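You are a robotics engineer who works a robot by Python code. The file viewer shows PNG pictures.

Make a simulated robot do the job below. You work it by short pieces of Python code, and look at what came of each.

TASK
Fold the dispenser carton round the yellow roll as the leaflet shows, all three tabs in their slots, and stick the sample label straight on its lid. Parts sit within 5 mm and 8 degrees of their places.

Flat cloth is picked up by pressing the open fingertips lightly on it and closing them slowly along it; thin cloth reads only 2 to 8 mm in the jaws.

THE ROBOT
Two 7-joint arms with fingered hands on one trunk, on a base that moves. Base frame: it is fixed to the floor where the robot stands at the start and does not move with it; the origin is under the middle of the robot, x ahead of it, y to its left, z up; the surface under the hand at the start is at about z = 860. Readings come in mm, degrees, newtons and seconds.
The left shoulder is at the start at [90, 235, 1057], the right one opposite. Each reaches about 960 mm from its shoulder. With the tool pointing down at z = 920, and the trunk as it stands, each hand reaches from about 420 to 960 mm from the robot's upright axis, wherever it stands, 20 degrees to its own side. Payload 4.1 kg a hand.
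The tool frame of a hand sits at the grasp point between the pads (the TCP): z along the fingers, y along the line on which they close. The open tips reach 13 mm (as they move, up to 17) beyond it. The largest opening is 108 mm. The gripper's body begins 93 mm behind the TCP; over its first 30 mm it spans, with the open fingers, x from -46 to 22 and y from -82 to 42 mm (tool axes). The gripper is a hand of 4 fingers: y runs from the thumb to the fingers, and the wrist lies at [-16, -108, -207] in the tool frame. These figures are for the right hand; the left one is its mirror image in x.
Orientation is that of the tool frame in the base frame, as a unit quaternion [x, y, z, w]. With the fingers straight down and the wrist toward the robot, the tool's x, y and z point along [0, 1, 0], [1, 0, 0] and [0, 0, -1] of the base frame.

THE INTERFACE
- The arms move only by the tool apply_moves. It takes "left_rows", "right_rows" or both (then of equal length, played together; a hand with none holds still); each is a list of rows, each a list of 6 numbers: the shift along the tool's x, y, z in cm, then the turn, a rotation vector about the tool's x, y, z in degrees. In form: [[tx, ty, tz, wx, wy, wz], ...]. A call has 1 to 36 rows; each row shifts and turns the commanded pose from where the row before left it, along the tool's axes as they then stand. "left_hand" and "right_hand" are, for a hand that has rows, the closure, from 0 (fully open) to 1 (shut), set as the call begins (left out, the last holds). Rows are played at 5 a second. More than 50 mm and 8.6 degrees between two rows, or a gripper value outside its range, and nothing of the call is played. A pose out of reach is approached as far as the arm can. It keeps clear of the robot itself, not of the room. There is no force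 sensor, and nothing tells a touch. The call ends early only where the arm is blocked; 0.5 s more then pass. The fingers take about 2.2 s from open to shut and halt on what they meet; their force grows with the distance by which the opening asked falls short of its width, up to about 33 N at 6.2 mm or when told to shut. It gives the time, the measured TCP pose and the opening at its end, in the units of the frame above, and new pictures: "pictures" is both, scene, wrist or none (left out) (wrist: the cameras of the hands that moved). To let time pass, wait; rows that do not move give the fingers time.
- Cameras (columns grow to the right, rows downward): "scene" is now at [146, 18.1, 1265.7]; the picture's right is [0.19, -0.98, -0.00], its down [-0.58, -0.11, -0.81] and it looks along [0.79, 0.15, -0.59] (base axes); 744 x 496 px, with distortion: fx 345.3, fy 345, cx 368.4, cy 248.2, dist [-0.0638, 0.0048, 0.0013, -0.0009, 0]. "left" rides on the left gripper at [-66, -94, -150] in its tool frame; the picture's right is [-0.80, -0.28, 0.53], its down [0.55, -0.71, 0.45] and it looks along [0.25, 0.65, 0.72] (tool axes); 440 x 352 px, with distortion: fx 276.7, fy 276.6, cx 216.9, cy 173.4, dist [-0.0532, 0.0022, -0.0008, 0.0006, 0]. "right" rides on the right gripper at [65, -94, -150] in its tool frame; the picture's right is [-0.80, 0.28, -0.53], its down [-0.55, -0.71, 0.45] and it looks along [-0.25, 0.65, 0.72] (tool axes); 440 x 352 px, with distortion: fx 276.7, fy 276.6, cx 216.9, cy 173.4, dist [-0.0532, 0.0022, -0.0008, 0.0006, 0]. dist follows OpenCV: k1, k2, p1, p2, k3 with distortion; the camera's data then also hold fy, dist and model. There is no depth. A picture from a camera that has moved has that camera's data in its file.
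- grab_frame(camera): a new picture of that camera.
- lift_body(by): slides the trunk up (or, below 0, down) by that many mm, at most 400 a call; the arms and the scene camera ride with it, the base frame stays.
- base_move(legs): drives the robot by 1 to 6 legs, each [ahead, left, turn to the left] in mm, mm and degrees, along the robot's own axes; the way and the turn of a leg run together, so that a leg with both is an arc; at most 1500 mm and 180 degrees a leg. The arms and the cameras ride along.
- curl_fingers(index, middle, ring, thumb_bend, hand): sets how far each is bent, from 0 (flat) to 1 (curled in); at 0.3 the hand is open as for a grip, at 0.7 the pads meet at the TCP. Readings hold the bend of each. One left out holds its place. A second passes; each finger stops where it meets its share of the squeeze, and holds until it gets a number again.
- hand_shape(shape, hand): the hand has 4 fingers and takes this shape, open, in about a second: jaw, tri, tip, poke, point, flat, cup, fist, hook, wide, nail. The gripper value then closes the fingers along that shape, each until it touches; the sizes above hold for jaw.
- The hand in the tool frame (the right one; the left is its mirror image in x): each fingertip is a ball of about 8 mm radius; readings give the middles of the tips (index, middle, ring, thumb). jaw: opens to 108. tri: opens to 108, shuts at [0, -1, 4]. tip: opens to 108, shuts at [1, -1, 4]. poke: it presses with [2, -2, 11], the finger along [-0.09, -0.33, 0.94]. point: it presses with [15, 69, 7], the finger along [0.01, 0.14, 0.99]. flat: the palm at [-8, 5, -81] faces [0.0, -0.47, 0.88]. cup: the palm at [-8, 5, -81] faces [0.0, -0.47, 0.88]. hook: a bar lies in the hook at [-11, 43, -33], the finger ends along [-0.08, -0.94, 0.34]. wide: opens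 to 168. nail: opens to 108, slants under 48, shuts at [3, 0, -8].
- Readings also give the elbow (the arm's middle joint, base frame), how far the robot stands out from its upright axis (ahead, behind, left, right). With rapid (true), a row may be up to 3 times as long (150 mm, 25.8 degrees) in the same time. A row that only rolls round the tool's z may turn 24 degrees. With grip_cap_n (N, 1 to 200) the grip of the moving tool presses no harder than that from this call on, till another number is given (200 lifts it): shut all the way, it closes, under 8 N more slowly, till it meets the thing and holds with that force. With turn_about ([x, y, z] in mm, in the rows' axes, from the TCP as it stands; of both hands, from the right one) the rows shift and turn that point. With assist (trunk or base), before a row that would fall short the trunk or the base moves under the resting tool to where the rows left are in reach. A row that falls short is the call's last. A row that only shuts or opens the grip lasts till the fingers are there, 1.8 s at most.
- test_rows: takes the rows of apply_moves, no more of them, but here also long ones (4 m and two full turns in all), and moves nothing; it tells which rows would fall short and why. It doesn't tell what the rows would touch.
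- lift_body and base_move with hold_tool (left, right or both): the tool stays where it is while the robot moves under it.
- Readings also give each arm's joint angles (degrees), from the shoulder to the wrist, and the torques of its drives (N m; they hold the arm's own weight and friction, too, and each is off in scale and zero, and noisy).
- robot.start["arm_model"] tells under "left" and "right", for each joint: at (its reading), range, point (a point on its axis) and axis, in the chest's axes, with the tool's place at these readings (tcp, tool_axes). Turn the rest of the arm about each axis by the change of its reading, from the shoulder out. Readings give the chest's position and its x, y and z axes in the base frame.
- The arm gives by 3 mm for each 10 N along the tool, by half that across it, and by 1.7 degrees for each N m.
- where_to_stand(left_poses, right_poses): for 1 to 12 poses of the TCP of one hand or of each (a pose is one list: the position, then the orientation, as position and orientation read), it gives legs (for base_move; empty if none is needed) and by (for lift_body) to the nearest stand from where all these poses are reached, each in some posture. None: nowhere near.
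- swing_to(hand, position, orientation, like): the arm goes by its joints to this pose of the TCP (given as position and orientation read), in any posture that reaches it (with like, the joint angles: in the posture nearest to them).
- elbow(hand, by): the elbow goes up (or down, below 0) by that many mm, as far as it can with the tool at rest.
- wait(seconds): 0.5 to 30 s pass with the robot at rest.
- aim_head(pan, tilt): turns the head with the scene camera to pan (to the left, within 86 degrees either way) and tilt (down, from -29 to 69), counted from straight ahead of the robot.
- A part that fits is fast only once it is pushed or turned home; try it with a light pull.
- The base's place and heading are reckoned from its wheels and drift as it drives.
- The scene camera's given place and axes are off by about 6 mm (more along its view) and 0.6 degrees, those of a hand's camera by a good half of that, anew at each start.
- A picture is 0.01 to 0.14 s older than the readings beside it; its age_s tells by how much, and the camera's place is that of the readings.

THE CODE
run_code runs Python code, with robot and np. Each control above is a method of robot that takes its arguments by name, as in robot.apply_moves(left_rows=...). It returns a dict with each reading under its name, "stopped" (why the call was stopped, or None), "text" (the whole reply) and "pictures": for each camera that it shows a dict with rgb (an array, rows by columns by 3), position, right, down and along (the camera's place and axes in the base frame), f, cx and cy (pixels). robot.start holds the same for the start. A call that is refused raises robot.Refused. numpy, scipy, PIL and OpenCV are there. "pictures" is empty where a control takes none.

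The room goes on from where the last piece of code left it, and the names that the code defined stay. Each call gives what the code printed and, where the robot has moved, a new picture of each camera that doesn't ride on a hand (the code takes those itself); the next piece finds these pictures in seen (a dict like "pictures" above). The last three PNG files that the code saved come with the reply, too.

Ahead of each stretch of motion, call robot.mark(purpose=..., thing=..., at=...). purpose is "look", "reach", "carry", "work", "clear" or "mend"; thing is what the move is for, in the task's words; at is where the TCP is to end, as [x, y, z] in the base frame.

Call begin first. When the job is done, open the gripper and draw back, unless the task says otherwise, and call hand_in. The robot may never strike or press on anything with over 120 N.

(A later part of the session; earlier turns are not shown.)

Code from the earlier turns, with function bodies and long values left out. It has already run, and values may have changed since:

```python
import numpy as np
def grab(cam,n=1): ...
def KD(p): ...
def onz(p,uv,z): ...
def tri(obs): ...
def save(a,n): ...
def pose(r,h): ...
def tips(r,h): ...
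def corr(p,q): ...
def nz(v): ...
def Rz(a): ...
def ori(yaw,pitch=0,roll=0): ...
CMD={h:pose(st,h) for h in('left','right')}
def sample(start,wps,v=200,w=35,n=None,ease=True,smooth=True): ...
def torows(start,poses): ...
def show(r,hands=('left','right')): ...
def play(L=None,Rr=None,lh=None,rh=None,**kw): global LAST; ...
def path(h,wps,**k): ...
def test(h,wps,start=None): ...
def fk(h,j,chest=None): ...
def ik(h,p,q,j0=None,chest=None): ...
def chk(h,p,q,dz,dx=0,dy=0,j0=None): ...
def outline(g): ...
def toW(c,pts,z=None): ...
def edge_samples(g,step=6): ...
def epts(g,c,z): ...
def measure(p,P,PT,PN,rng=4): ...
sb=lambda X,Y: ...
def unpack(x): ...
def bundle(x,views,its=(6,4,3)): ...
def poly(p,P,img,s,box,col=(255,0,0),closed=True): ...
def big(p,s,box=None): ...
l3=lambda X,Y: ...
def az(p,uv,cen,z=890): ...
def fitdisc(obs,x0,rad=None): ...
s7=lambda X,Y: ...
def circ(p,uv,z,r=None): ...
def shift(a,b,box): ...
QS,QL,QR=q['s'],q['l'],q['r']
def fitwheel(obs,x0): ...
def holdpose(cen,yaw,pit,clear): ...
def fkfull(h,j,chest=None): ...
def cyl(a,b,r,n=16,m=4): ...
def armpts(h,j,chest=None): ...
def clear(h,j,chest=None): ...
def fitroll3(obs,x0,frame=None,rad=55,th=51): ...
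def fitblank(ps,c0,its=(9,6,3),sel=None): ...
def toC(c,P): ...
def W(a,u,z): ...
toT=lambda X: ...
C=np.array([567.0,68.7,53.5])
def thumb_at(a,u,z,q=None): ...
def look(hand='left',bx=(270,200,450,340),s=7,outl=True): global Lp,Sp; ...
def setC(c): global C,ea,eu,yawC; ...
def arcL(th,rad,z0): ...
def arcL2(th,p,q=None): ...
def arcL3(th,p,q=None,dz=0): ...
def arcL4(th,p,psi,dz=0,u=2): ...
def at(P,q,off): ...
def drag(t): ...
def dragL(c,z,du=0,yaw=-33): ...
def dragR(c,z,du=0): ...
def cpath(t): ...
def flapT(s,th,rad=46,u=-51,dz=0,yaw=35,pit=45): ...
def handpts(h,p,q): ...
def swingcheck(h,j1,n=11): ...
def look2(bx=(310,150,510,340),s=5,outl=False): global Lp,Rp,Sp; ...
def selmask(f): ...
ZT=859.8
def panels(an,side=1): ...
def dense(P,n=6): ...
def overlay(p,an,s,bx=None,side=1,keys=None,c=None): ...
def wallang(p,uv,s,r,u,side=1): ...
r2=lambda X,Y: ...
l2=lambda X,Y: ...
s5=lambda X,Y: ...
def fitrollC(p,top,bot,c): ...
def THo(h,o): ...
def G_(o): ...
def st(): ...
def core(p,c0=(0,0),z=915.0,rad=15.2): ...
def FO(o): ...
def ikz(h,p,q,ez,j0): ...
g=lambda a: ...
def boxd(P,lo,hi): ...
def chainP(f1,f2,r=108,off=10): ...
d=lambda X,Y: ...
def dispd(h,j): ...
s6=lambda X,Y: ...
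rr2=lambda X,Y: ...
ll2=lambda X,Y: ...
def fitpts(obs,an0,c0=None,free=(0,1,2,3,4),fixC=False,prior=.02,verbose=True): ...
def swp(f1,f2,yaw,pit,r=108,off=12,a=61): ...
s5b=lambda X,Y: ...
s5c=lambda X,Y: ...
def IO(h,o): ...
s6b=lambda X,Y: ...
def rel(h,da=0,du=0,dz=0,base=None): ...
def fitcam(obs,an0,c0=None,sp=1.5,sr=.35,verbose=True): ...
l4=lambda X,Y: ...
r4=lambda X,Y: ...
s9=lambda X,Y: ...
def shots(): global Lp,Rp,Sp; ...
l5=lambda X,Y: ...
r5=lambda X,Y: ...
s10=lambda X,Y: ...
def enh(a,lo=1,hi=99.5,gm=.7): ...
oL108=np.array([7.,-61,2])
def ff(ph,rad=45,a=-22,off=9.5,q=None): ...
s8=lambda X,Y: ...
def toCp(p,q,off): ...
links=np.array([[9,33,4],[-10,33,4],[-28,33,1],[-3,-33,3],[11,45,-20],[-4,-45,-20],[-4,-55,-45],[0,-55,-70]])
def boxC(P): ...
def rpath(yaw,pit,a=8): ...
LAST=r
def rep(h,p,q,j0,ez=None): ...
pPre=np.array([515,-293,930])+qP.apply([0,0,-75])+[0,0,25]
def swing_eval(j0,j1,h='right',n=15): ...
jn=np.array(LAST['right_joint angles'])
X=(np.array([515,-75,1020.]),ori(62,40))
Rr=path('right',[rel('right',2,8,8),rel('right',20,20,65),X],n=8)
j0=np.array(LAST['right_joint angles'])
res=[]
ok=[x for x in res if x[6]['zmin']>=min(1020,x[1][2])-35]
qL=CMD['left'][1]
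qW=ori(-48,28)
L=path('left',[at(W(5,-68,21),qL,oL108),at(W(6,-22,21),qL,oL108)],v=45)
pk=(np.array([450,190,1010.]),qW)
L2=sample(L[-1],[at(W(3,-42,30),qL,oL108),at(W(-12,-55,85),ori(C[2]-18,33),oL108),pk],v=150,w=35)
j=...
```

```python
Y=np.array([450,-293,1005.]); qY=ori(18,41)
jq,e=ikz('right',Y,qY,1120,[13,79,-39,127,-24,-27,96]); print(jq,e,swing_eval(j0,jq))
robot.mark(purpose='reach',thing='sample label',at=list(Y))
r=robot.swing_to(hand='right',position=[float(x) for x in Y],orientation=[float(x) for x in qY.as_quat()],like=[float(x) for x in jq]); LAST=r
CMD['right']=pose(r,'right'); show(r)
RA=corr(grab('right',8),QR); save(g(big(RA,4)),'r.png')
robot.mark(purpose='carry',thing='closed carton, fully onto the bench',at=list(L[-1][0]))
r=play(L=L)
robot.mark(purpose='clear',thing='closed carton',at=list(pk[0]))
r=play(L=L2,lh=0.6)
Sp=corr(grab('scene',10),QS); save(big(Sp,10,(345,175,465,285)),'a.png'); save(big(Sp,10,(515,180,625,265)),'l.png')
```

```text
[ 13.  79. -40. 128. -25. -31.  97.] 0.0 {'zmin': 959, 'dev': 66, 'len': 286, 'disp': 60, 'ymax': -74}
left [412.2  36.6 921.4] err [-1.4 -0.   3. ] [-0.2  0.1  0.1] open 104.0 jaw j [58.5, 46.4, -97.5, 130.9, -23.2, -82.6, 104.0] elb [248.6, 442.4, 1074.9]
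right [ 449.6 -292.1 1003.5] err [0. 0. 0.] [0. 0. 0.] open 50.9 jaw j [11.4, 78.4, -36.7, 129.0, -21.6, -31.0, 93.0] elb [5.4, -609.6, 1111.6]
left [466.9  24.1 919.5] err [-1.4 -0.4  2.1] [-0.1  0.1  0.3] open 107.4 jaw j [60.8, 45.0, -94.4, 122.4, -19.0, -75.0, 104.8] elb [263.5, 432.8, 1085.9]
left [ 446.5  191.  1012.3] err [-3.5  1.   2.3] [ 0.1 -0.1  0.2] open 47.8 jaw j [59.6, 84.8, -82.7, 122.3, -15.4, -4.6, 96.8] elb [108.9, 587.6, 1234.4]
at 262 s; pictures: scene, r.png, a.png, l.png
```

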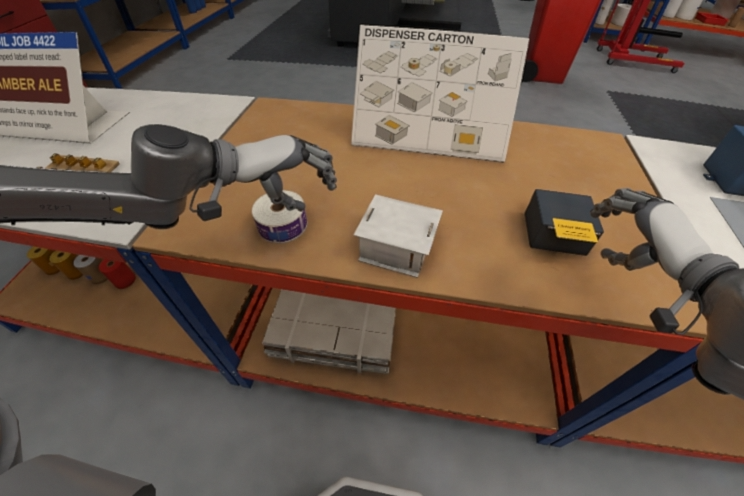

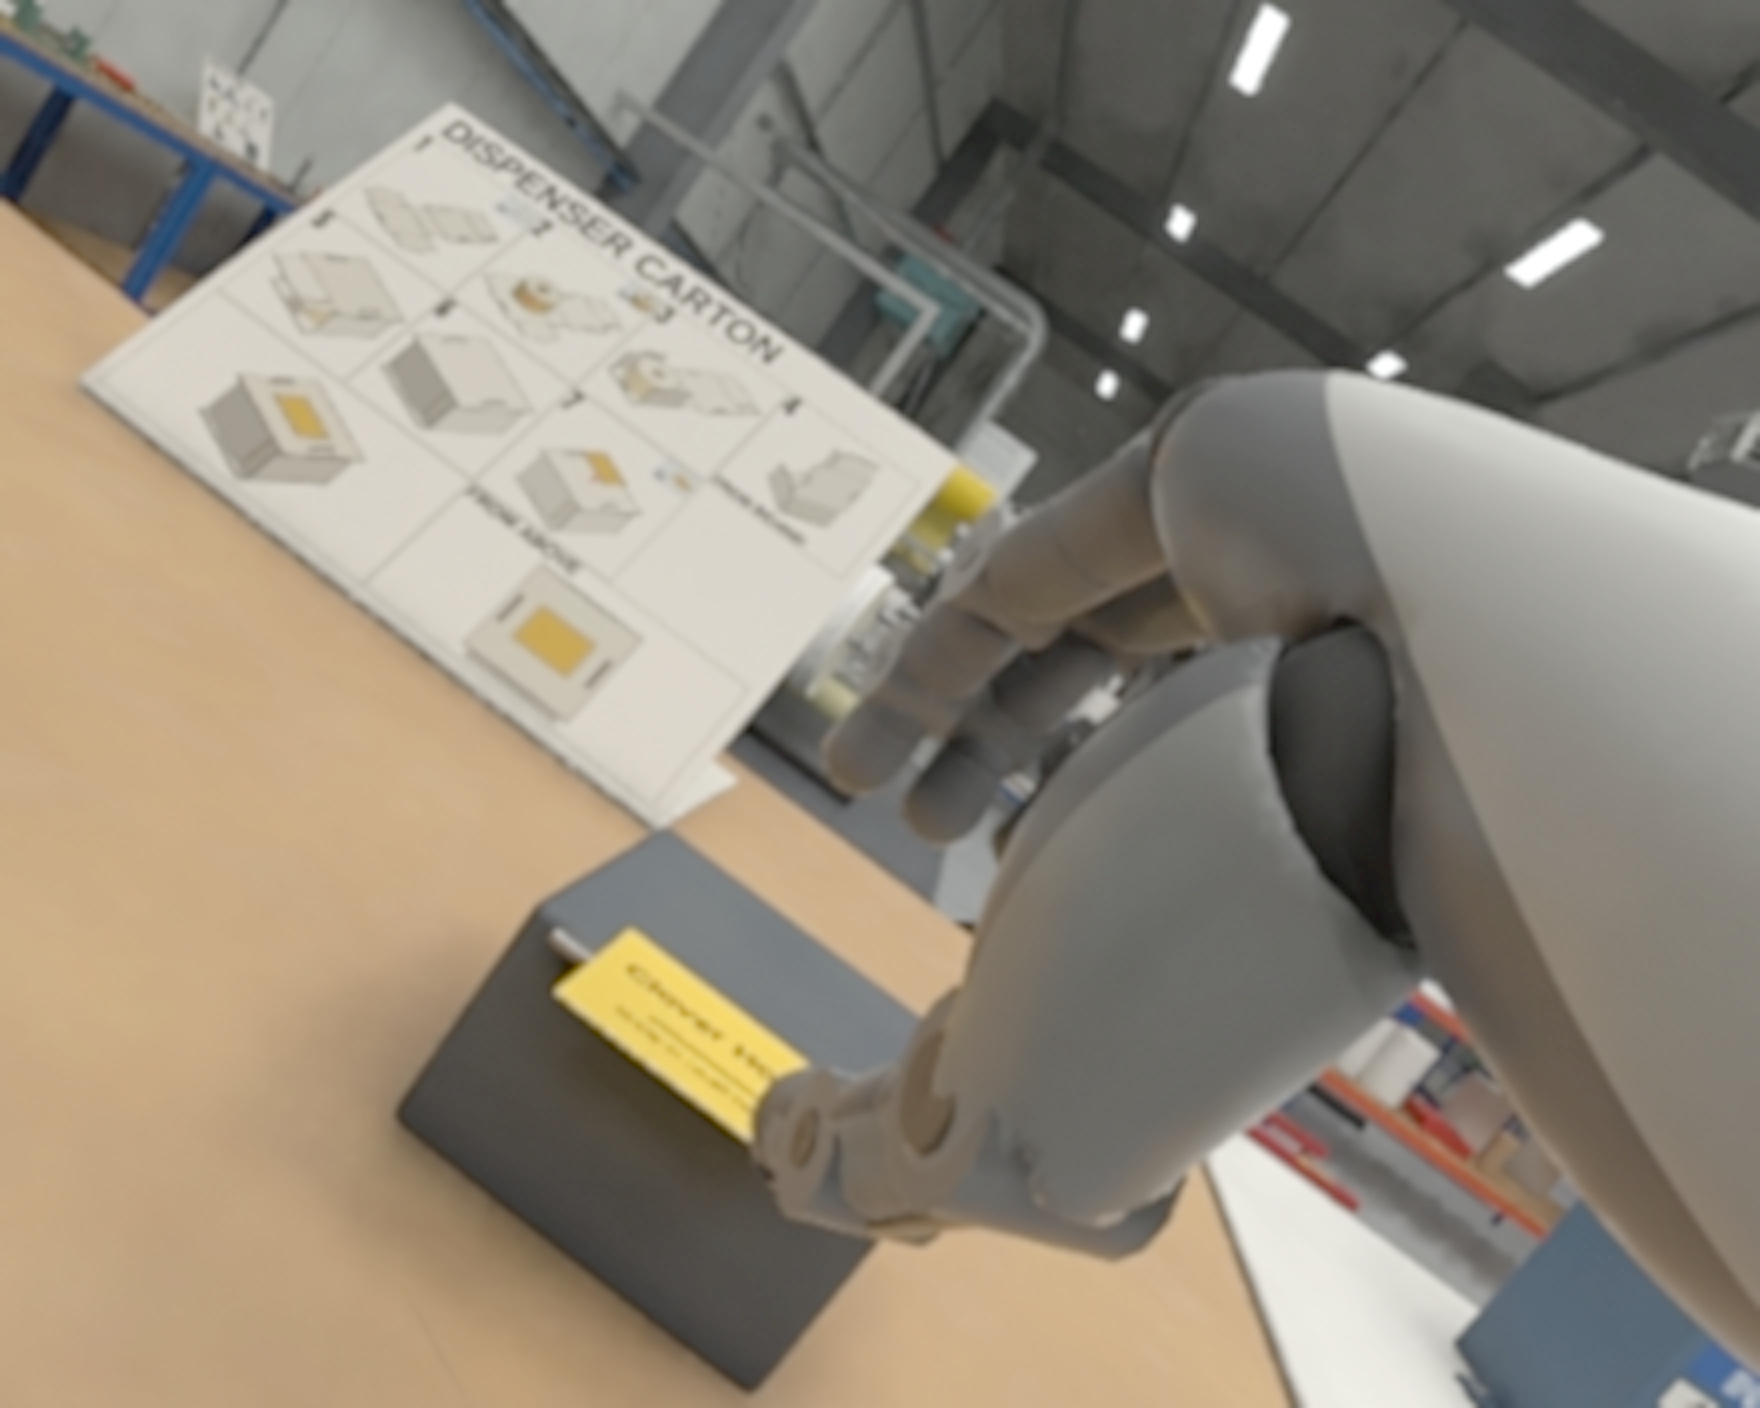

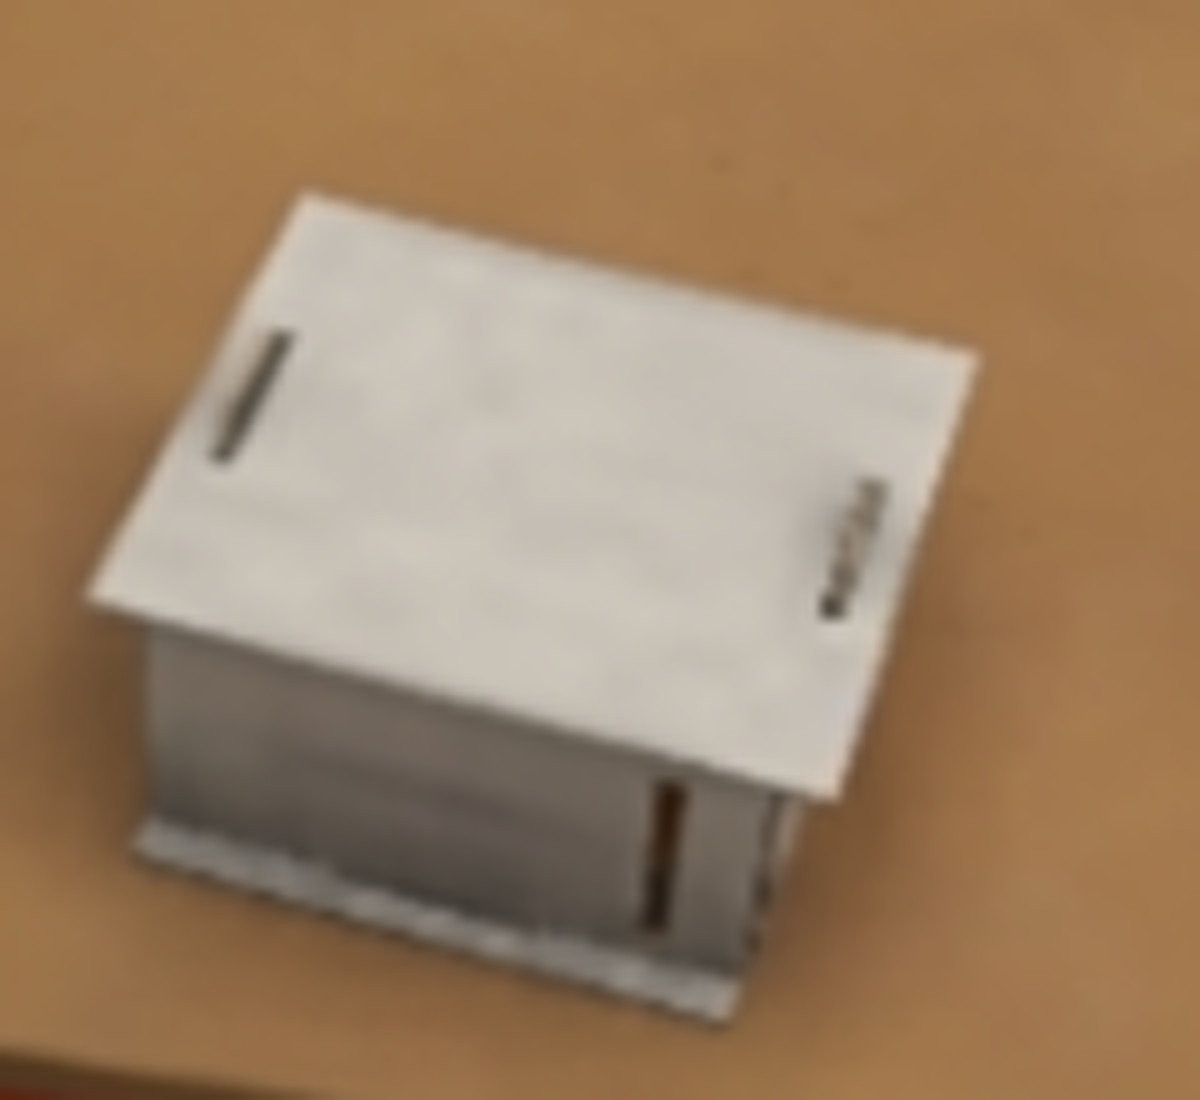

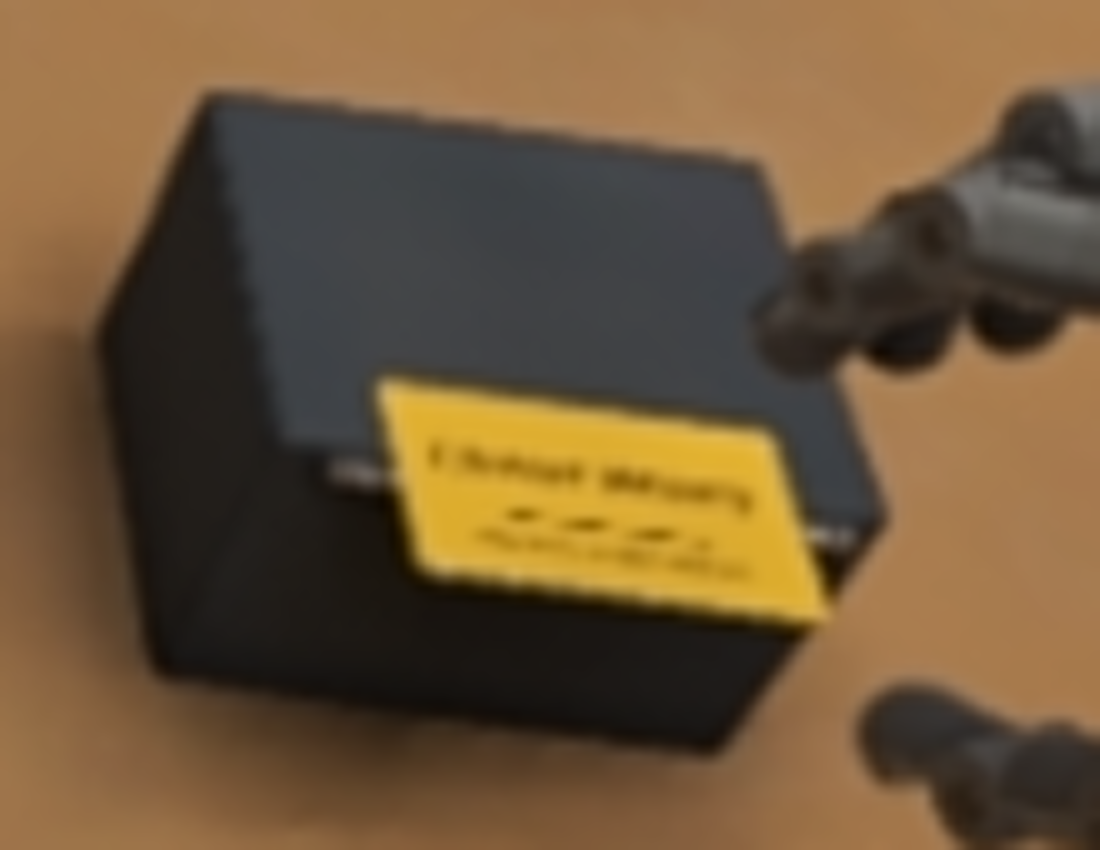

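```python
sd=lambda X,Y:np.array([515+X/10-.5,180+Y/10-.5]); r4=lambda X,Y:np.array([X/4-.5,Y/4-.5]); sc=lambda X,Y:np.array([345+X/10-.5,175+Y/10-.5])
for n,a,b in[('lab farL',(376,380),(630,927)),('lab frontL',(421,572),(553,990)),('disp bot FL',(157,674),(397,1113)),('disp bot FR',(717,755),(752,1393)),('top FL',(280,440),(537,910)),('top BL',(207,91),(668,828)),('bar',(330,470),(553,934))]:
    X,e=tri([(Sp,sd(*a)),(RA,r4(*b))]); print(n,X.round(1),e)
for z in (929,931): print(z,onz(Sp,np.array([sd(376,380),sd(771,430),sd(830,620),sd(421,572)]),z).round(1).tolist())
print(onz(Sp,np.array([sd(157,674),sd(717,755)]),ZT).round(1),onz(RA,np.array([r4(397,1113),r4(752,1393)]),ZT).round(1))
obs=[(Sp,sc(305,192),'lid',0,-1),(Sp,sc(981,355),'lid',1,-1),(Sp,sc(838,800),'lid',2,-1),(Sp,sc(85,598),'lid',3,-1),(Sp,sc(728,1025),'base',1,-1),(Sp,sc(130,858),'base',0,-1)]
c,an,cams=fitcam(obs,[90,90,89.5,90.4,90],sp=.3,sr=.05)
RA=corr(grab('right',20),QR); save(big(RA,14,(125,215,215,295)),'r.png')
```

```text
lab farL [ 550.4 -250.7  936.2] [np.float64(0.1), np.float64(0.1)]
lab frontL [ 498.3 -250.9  936.5] [np.float64(0.5), np.float64(0.5)]
disp bot FL [ 534.  -231.4  863. ] [np.float64(0.5), np.float64(0.5)]
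disp bot FR [ 532.8 -347.   863.8] [np.float64(0.6), np.float64(0.6)]
top FL [ 533.9 -231.2  931.9] [np.float64(0.1), np.float64(0.1)]
top BL [ 640.5 -230.9  933.4] [np.float64(0.5), np.float64(0.5)]
bar [ 526.  -239.2  933.3] [np.float64(0.3), np.float64(0.3)]
929 [[558.7, -254.7, 929.0], [560.1, -333.2, 929.0], [508.1, -332.3, 929.0], [505.5, -254.7, 929.0]]
931 [[556.3, -253.6, 931.0], [557.8, -331.7, 931.0], [506.0, -330.8, 931.0], [503.4, -253.5, 931.0]]
[[ 536.4 -232.5  859.8]
 [ 536.  -349.1  859.8]] [[ 539.2 -230.6  859.8]
 [ 539.  -348.7  859.8]]
C [494.6  44.4  -9.2] an [90.  90.  89.9 90.3 90. ] +- [50.   50.    1.61  2.24 50.  ] res px [0.2 0.4 0.4 0.5 0.2 0.3]
at 262 s; pictures: r.png
```

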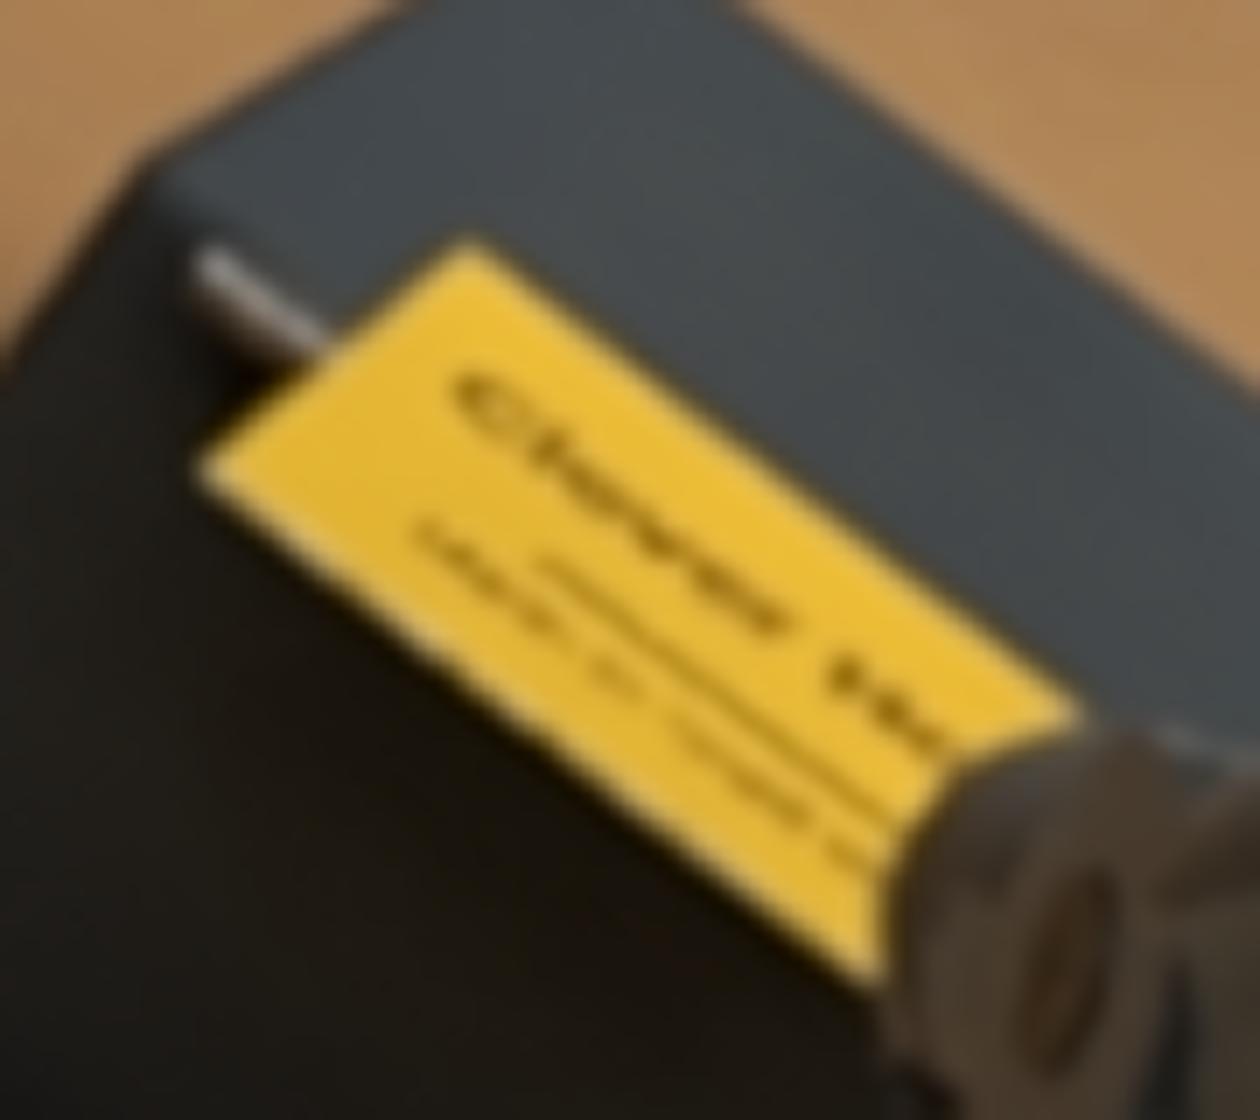

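```python
setC(c); C_box=C.copy()
qP=ori(0.5,68)
pre=(np.array([468,-297,934.]),qP)
ps=path('right',[(np.array([452,-296,965.]),ori(8,56)),pre],v=110,w=28)
j=np.array(LAST['right_joint angles'])
for p,q in ps+[(np.array([510,-297,932.]),qP)]:
    j,e=ikz('right',p,q,1080,j); print(p.round(),j,e,{k:v[0] for k,v in clear('right',j).items()})
test('right',ps+[(np.array([510,-297,932.]),qP)])
```

```text
[ 450. -293.  998.] [  8.  73. -34. 127. -25. -31.  91.] 0.0 {'fore': 176, 'j6': 148, 'j7': 164, 'elb': 382, 'cam': 187}
[ 450. -294.  987.] [  9.  73. -39. 124. -42. -35. 106.] 0.0 {'fore': 159, 'j6': 129, 'j7': 145, 'elb': 379, 'cam': 167}
[ 451. -295.  975.] [ 12.  73. -46. 121. -54. -41. 117.] 0.0 {'fore': 144, 'j6': 113, 'j7': 124, 'elb': 368, 'cam': 145}
[ 452. -296.  964.] [ 16.  73. -55. 119. -61. -50. 124.] 0.0 {'fore': 135, 'j6': 108, 'j7': 105, 'elb': 354, 'cam': 127}
[ 456. -297.  952.] [ 22.  72. -65. 115. -66. -60. 129.] 0.0 {'fore': 119, 'j6': 96, 'j7': 83, 'elb': 333, 'cam': 102}
[ 464. -297.  940.] [ 30.  69. -77. 111. -68. -71. 133.] 0.0 {'fore': 102, 'j6': 86, 'j7': 61, 'elb': 300, 'cam': 81}
[ 468. -297.  934.] [ 34.  68. -83. 108. -68. -76. 135.] 0.0 {'fore': 94, 'j6': 80, 'j7': 47, 'elb': 289, 'cam': 67}
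[ 510. -297.  932.] [ 38.  65. -83. 102. -66. -74. 137.] 0.0 {'fore': 52, 'j6': 37, 'j7': 31, 'elb': 274, 'cam': 29}
every row is in reach
right fingertips at the last pose, as now bent (base frame): [[527.0, -289.0, 963.0], [526.0, -307.0, 962.0], [524.0, -326.0, 964.0], [501.0, -301.0, 902.0]]
at 262 s; pictures: scene
```

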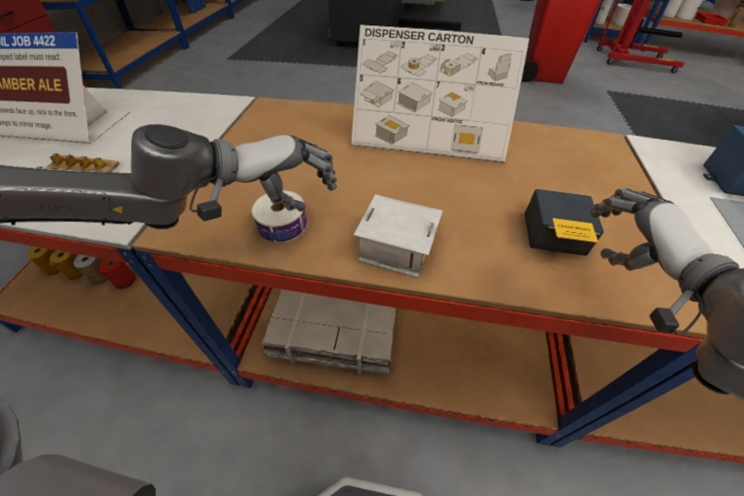

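```python
robot.mark(purpose='reach',thing='sample label',at=list(pre[0]))
r=play(Rr=ps,rh=G_(26),grip_cap_n=12); print(tips(r,'right').round(1),r['right_bend'])
RB=corr(grab('right',16),QR); S2=corr(grab('scene',10),QS)
save(g(big(RB,4)),'r.png'); save(g(big(RB,10,(110,130,260,290))),'a.png'); save(big(S2,10,(515,180,645,285)),'l.png')
```

```text
right [ 467.6 -298.1  935.6] err [-0.4 -1.1  1.6] [ 0.2 -0.  -0. ] open 27.2 jaw j [-4.3, 37.3, -17.8, 107.4, -92.0, -27.4, 122.8] elb [-62.5, -463.5, 887.7]
[[ 478.5 -289.2  954. ]
 [ 480.8 -308.4  953.6]
 [ 476.3 -325.6  954.3]
 [ 462.  -298.9  914.1]] [0.6, 0.6, 0.6, 0.6]
at 264 s; pictures: scene, r.png, a.png, l.png
```

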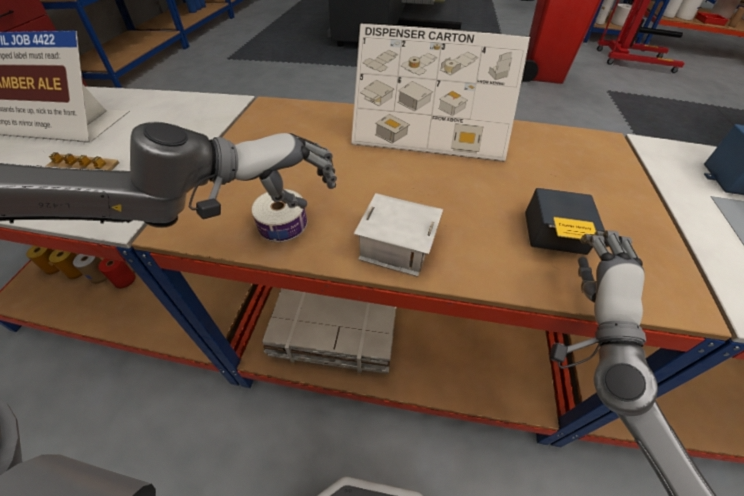

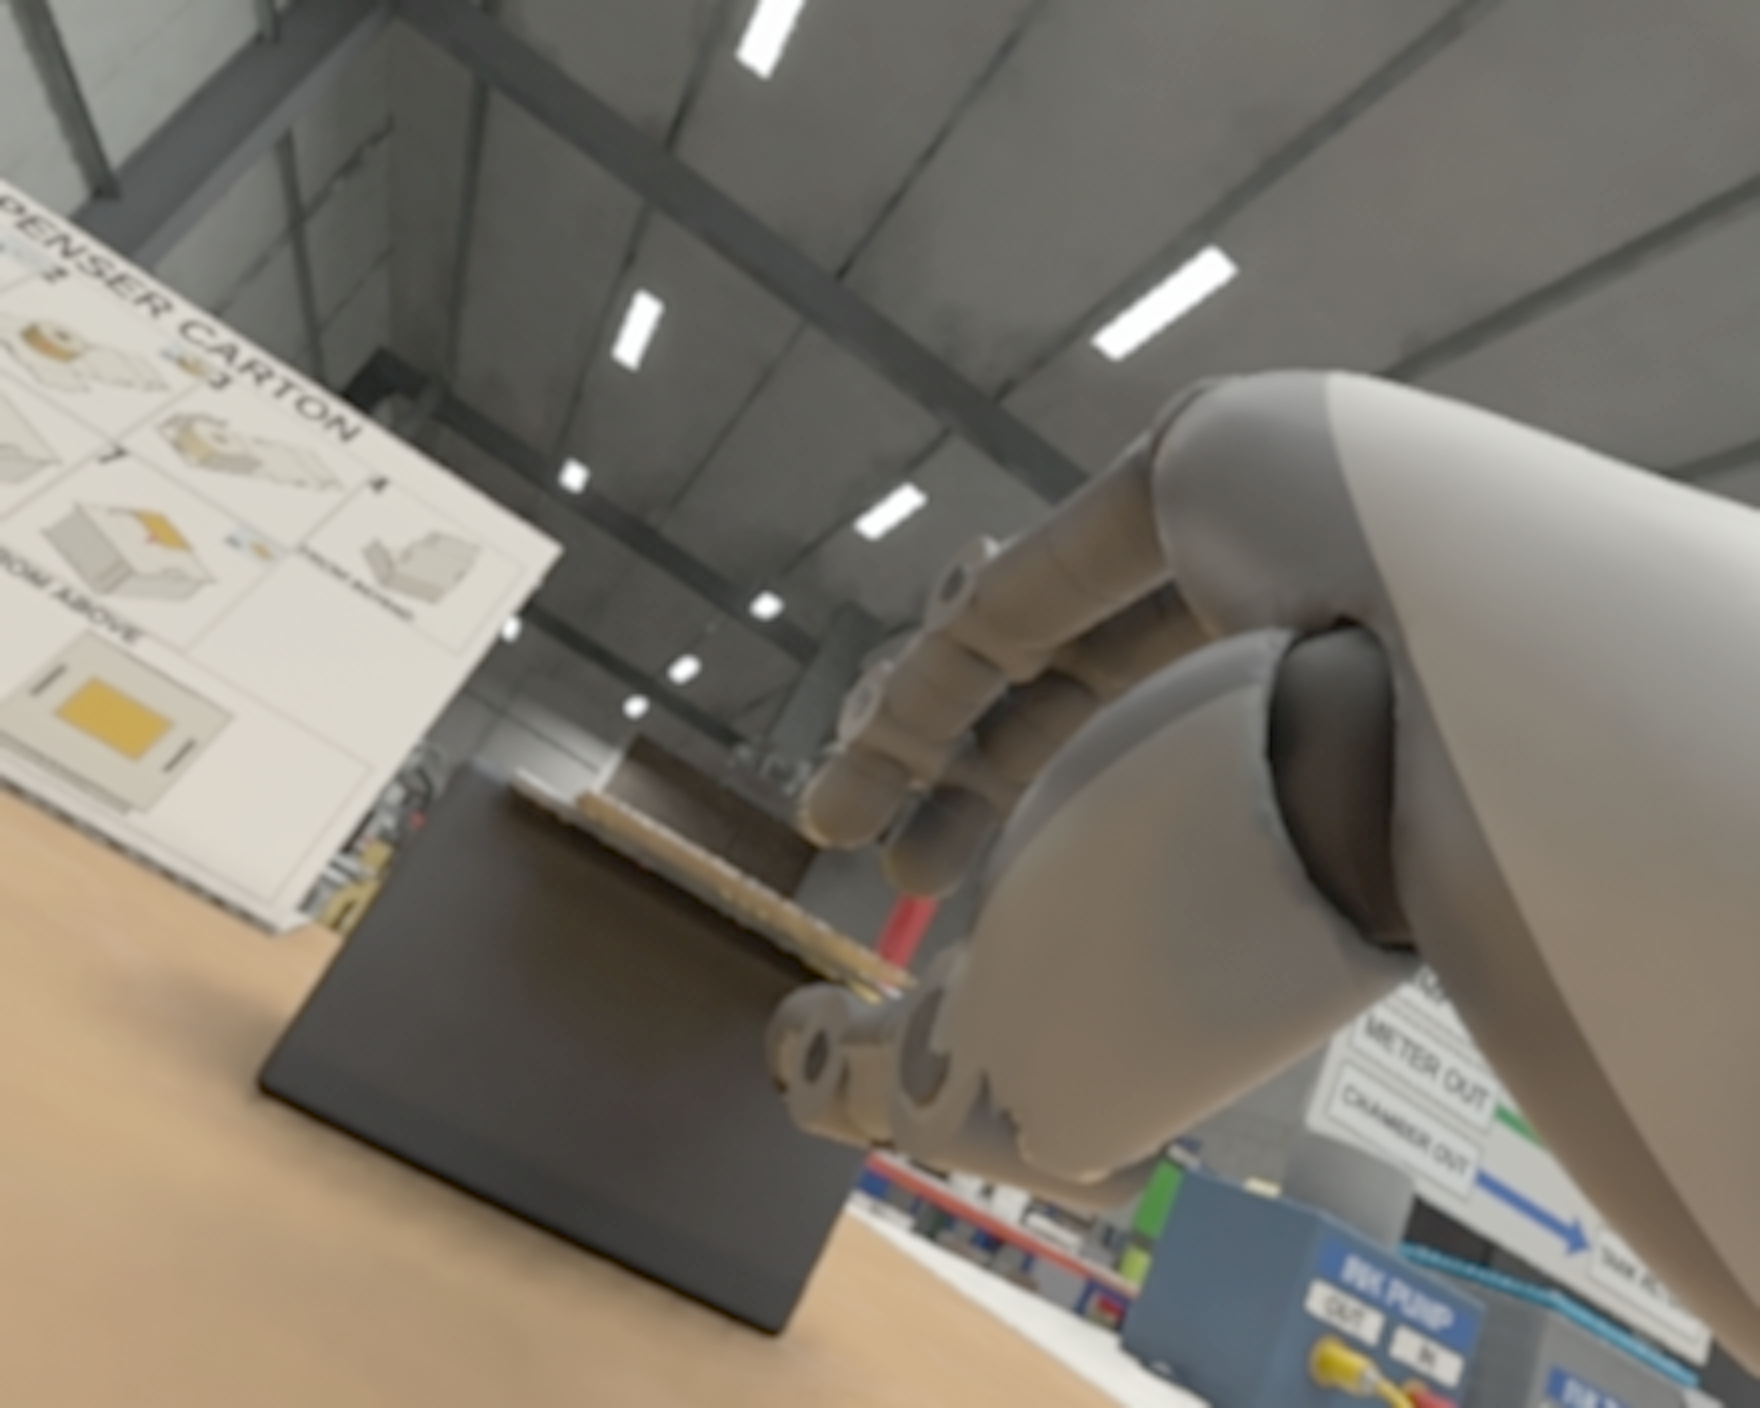

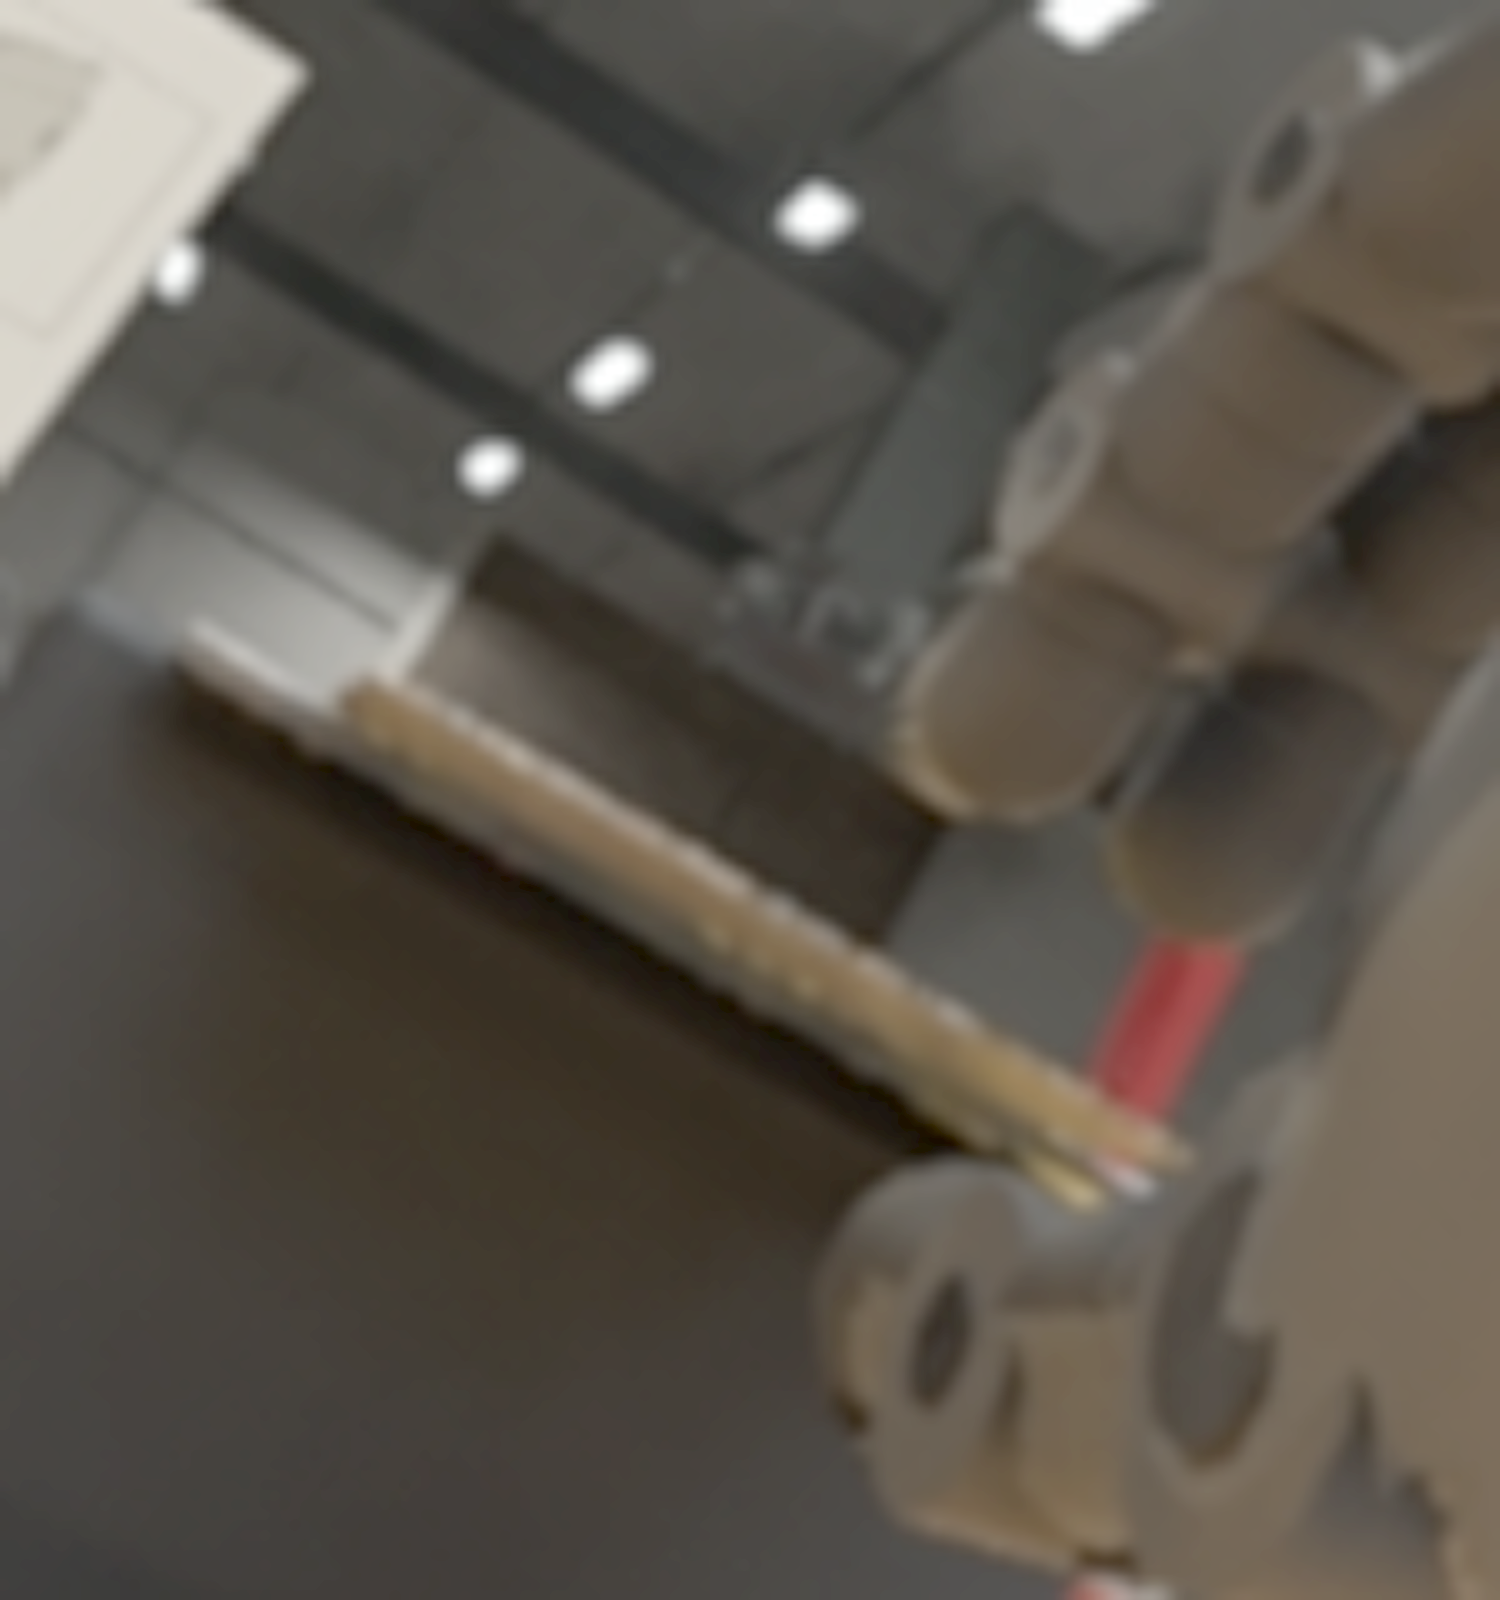

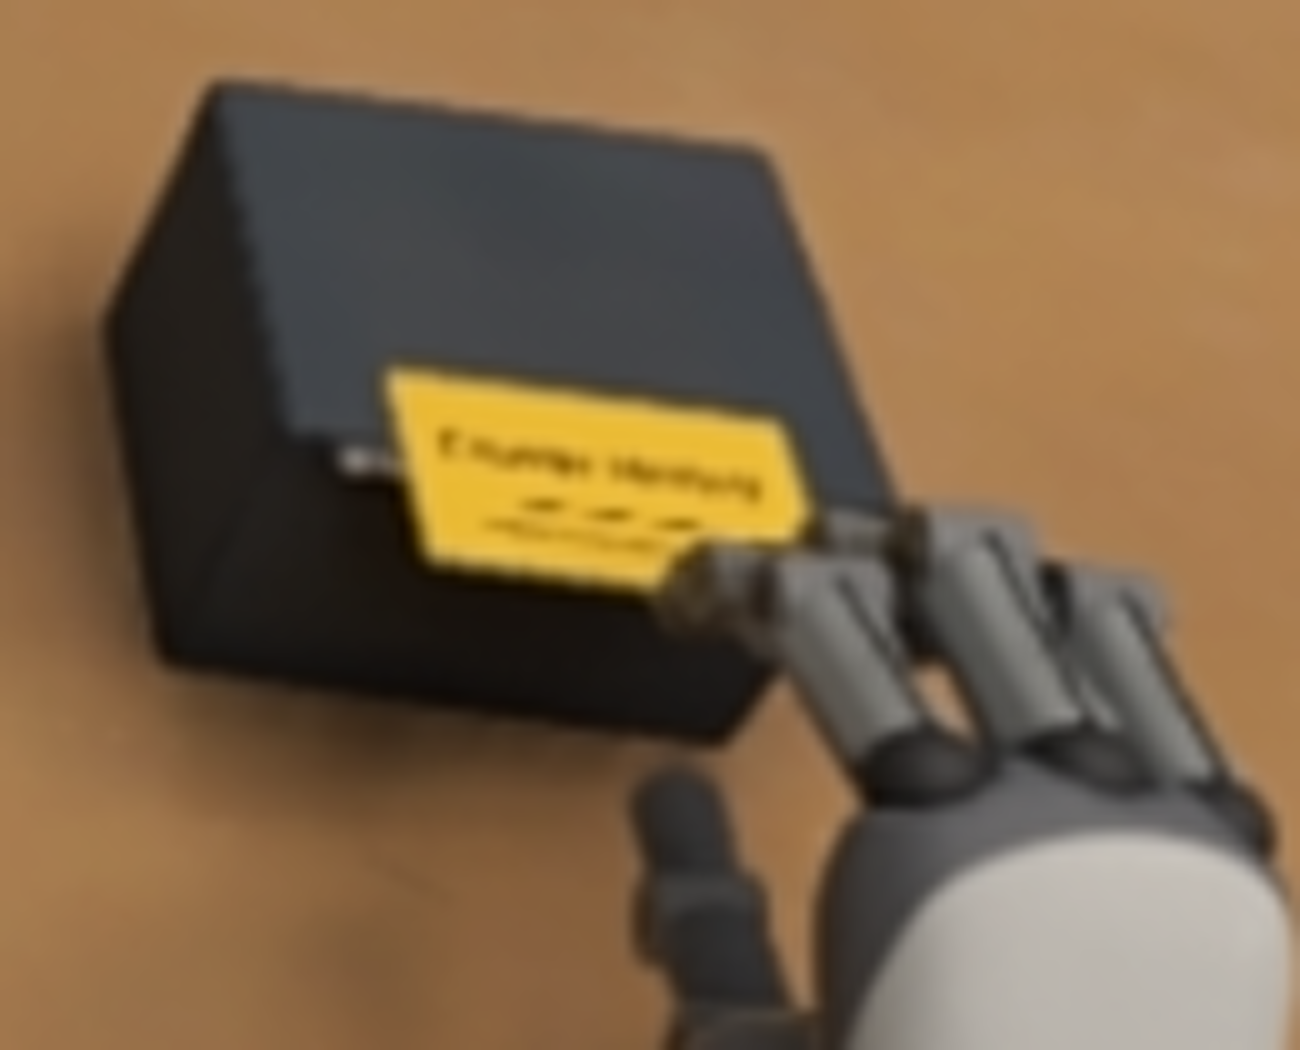

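```python
rb=lambda X,Y:np.array([110+X/10-.5,130+Y/10-.5]); ra=lambda X,Y:np.array([125+X/14-.5,215+Y/14-.5])
print('FL',tri([(RB,rb(362,672)),(RA,ra(195,475))]),tri([(RB,rb(362,672)),(S2,sd(430,563))]),tri([(RB,rb(362,672)),(Sp,sd(421,574))]))
print('FR',tri([(RB,rb(1197,1155)),(Sp,sd(830,622))]))
print('bar',tri([(RB,rb(185,640)),(RA,ra(195,258))]),tri([(RB,rb(185,640)),(S2,sd(340,458))]))
print('bot',tri([(RB,r4(257,1087)),(S2,sd(163,662))]),tri([(RB,r4(780,1335)),(S2,sd(722,745))]),tri([(RB,r4(257,1087)),(RA,r4(397,1113))]))
j=np.array(LAST['right_joint angles']); print(clear('right',j))
for x in(490,511):
    j,e=ik('right',np.array([x,-297,932.]),qP,j); print(j.round(),clear('right',j))
print(LAST['chest position'],LAST['trunk travel left (down, up)'])
```

```text
FL (array([ 500.53256151, -250.73071757,  934.76194098]), [np.float64(0.1), np.float64(0.1)]) (array([ 498.65845447, -250.86958762,  934.68637677]), [np.float64(0.4), np.float64(0.4)]) (array([ 498.81891422, -250.86731733,  934.70141614]), [np.float64(0.4), np.float64(0.4)])
FR (array([ 500.09971987, -325.97871838,  936.23902676]), [np.float64(0.8), np.float64(0.8)])
bar (array([ 526.02923763, -239.11111065,  933.54098046]), [np.float64(0.5), np.float64(0.5)]) (array([ 525.84621209, -239.48832622,  933.29770052]), [np.float64(0.1), np.float64(0.1)])
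bot (array([ 535.40920023, -231.52204328,  861.25912505]), [np.float64(0.2), np.float64(0.2)]) (array([ 532.95015184, -346.64074357,  862.825653  ]), [np.float64(0.3), np.float64(0.3)]) (array([ 536.07897906, -230.61998343,  861.28797142]), [np.float64(0.8), np.float64(0.8)])
{'fore': (112, 616), 'j6': (78, 563), 'j7': (55, 545), 'elb': (372, 822), 'cam': (73, 496)}
[ -1.  37. -19. 103. -93. -27. 124.] {'fore': (88, 607), 'j6': (54, 552), 'j7': (35, 537), 'elb': (348, 805), 'cam': (47, 487)}
[  2.  36. -19. 100. -93. -26. 125.] {'fore': (68, 600), 'j6': (33, 543), 'j7': (32, 532), 'elb': (329, 790), 'cam': (30, 480)}
[-129.8, 0.3, 1200.2] [-706.0, 234.0]
at 264 s; pictures: none, as the robot has not moved
```

```python
gp=(np.array([512,-297,934.3]),qP)
robot.mark(purpose='reach',thing='sample label',at=list(gp[0]))
r=play(Rr=path('right',[gp],v=65)); print(tips(r,'right').round(1))
r=robot.curl_fingers(index=.73,middle=.73,thumb_bend=.73,hand='right'); LAST=r; show(r,('right',)); print(tips(r,'right').round(1),r['right_bend'],r['right_fingertips'])
RC=corr(grab('right',8),QR); S2=corr(grab('scene',6),QS)
save(g(big(RC,9,(110,150,280,310))),'a.png'); save(big(S2,10,(515,180,645,285)),'l.png')
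```

```text
right [ 511.9 -299.2  936.1] err [-0.1 -2.2  1.8] [ 0.2 -0.2 -0.3] open 27.2 jaw j [1.7, 36.3, -18.2, 101.4, -91.5, -26.0, 123.5] elb [-22.2, -458.0, 885.2]
[[ 522.8 -290.3  954.5]
 [ 525.  -309.6  954.1]
 [ 520.4 -326.7  954.9]
 [ 506.3 -300.   914.6]]
right [ 510.4 -298.   937.4] err [-1.6 -1.   3.1] [ 0.1 -0.  -0.2] open 0.0 fingers j [1.6, 36.2, -18.2, 101.5, -91.5, -26.0, 123.4] elb [-23.6, -455.2, 887.0]
[[ 516.6 -289.6  943.4]
 [ 513.7 -308.9  943.8]
 [ 519.  -325.5  956.2]
 [ 511.4 -296.   931.4]] [0.71, 0.71, 0.6, 0.71] [[8.4, 7.9, 3.5], [-10.9, 7.2, 0.6], [-27.5, 20.6, 0.8], [2.0, -5.2, 3.2]]
at 267 s; pictures: scene, a.png, l.png
```

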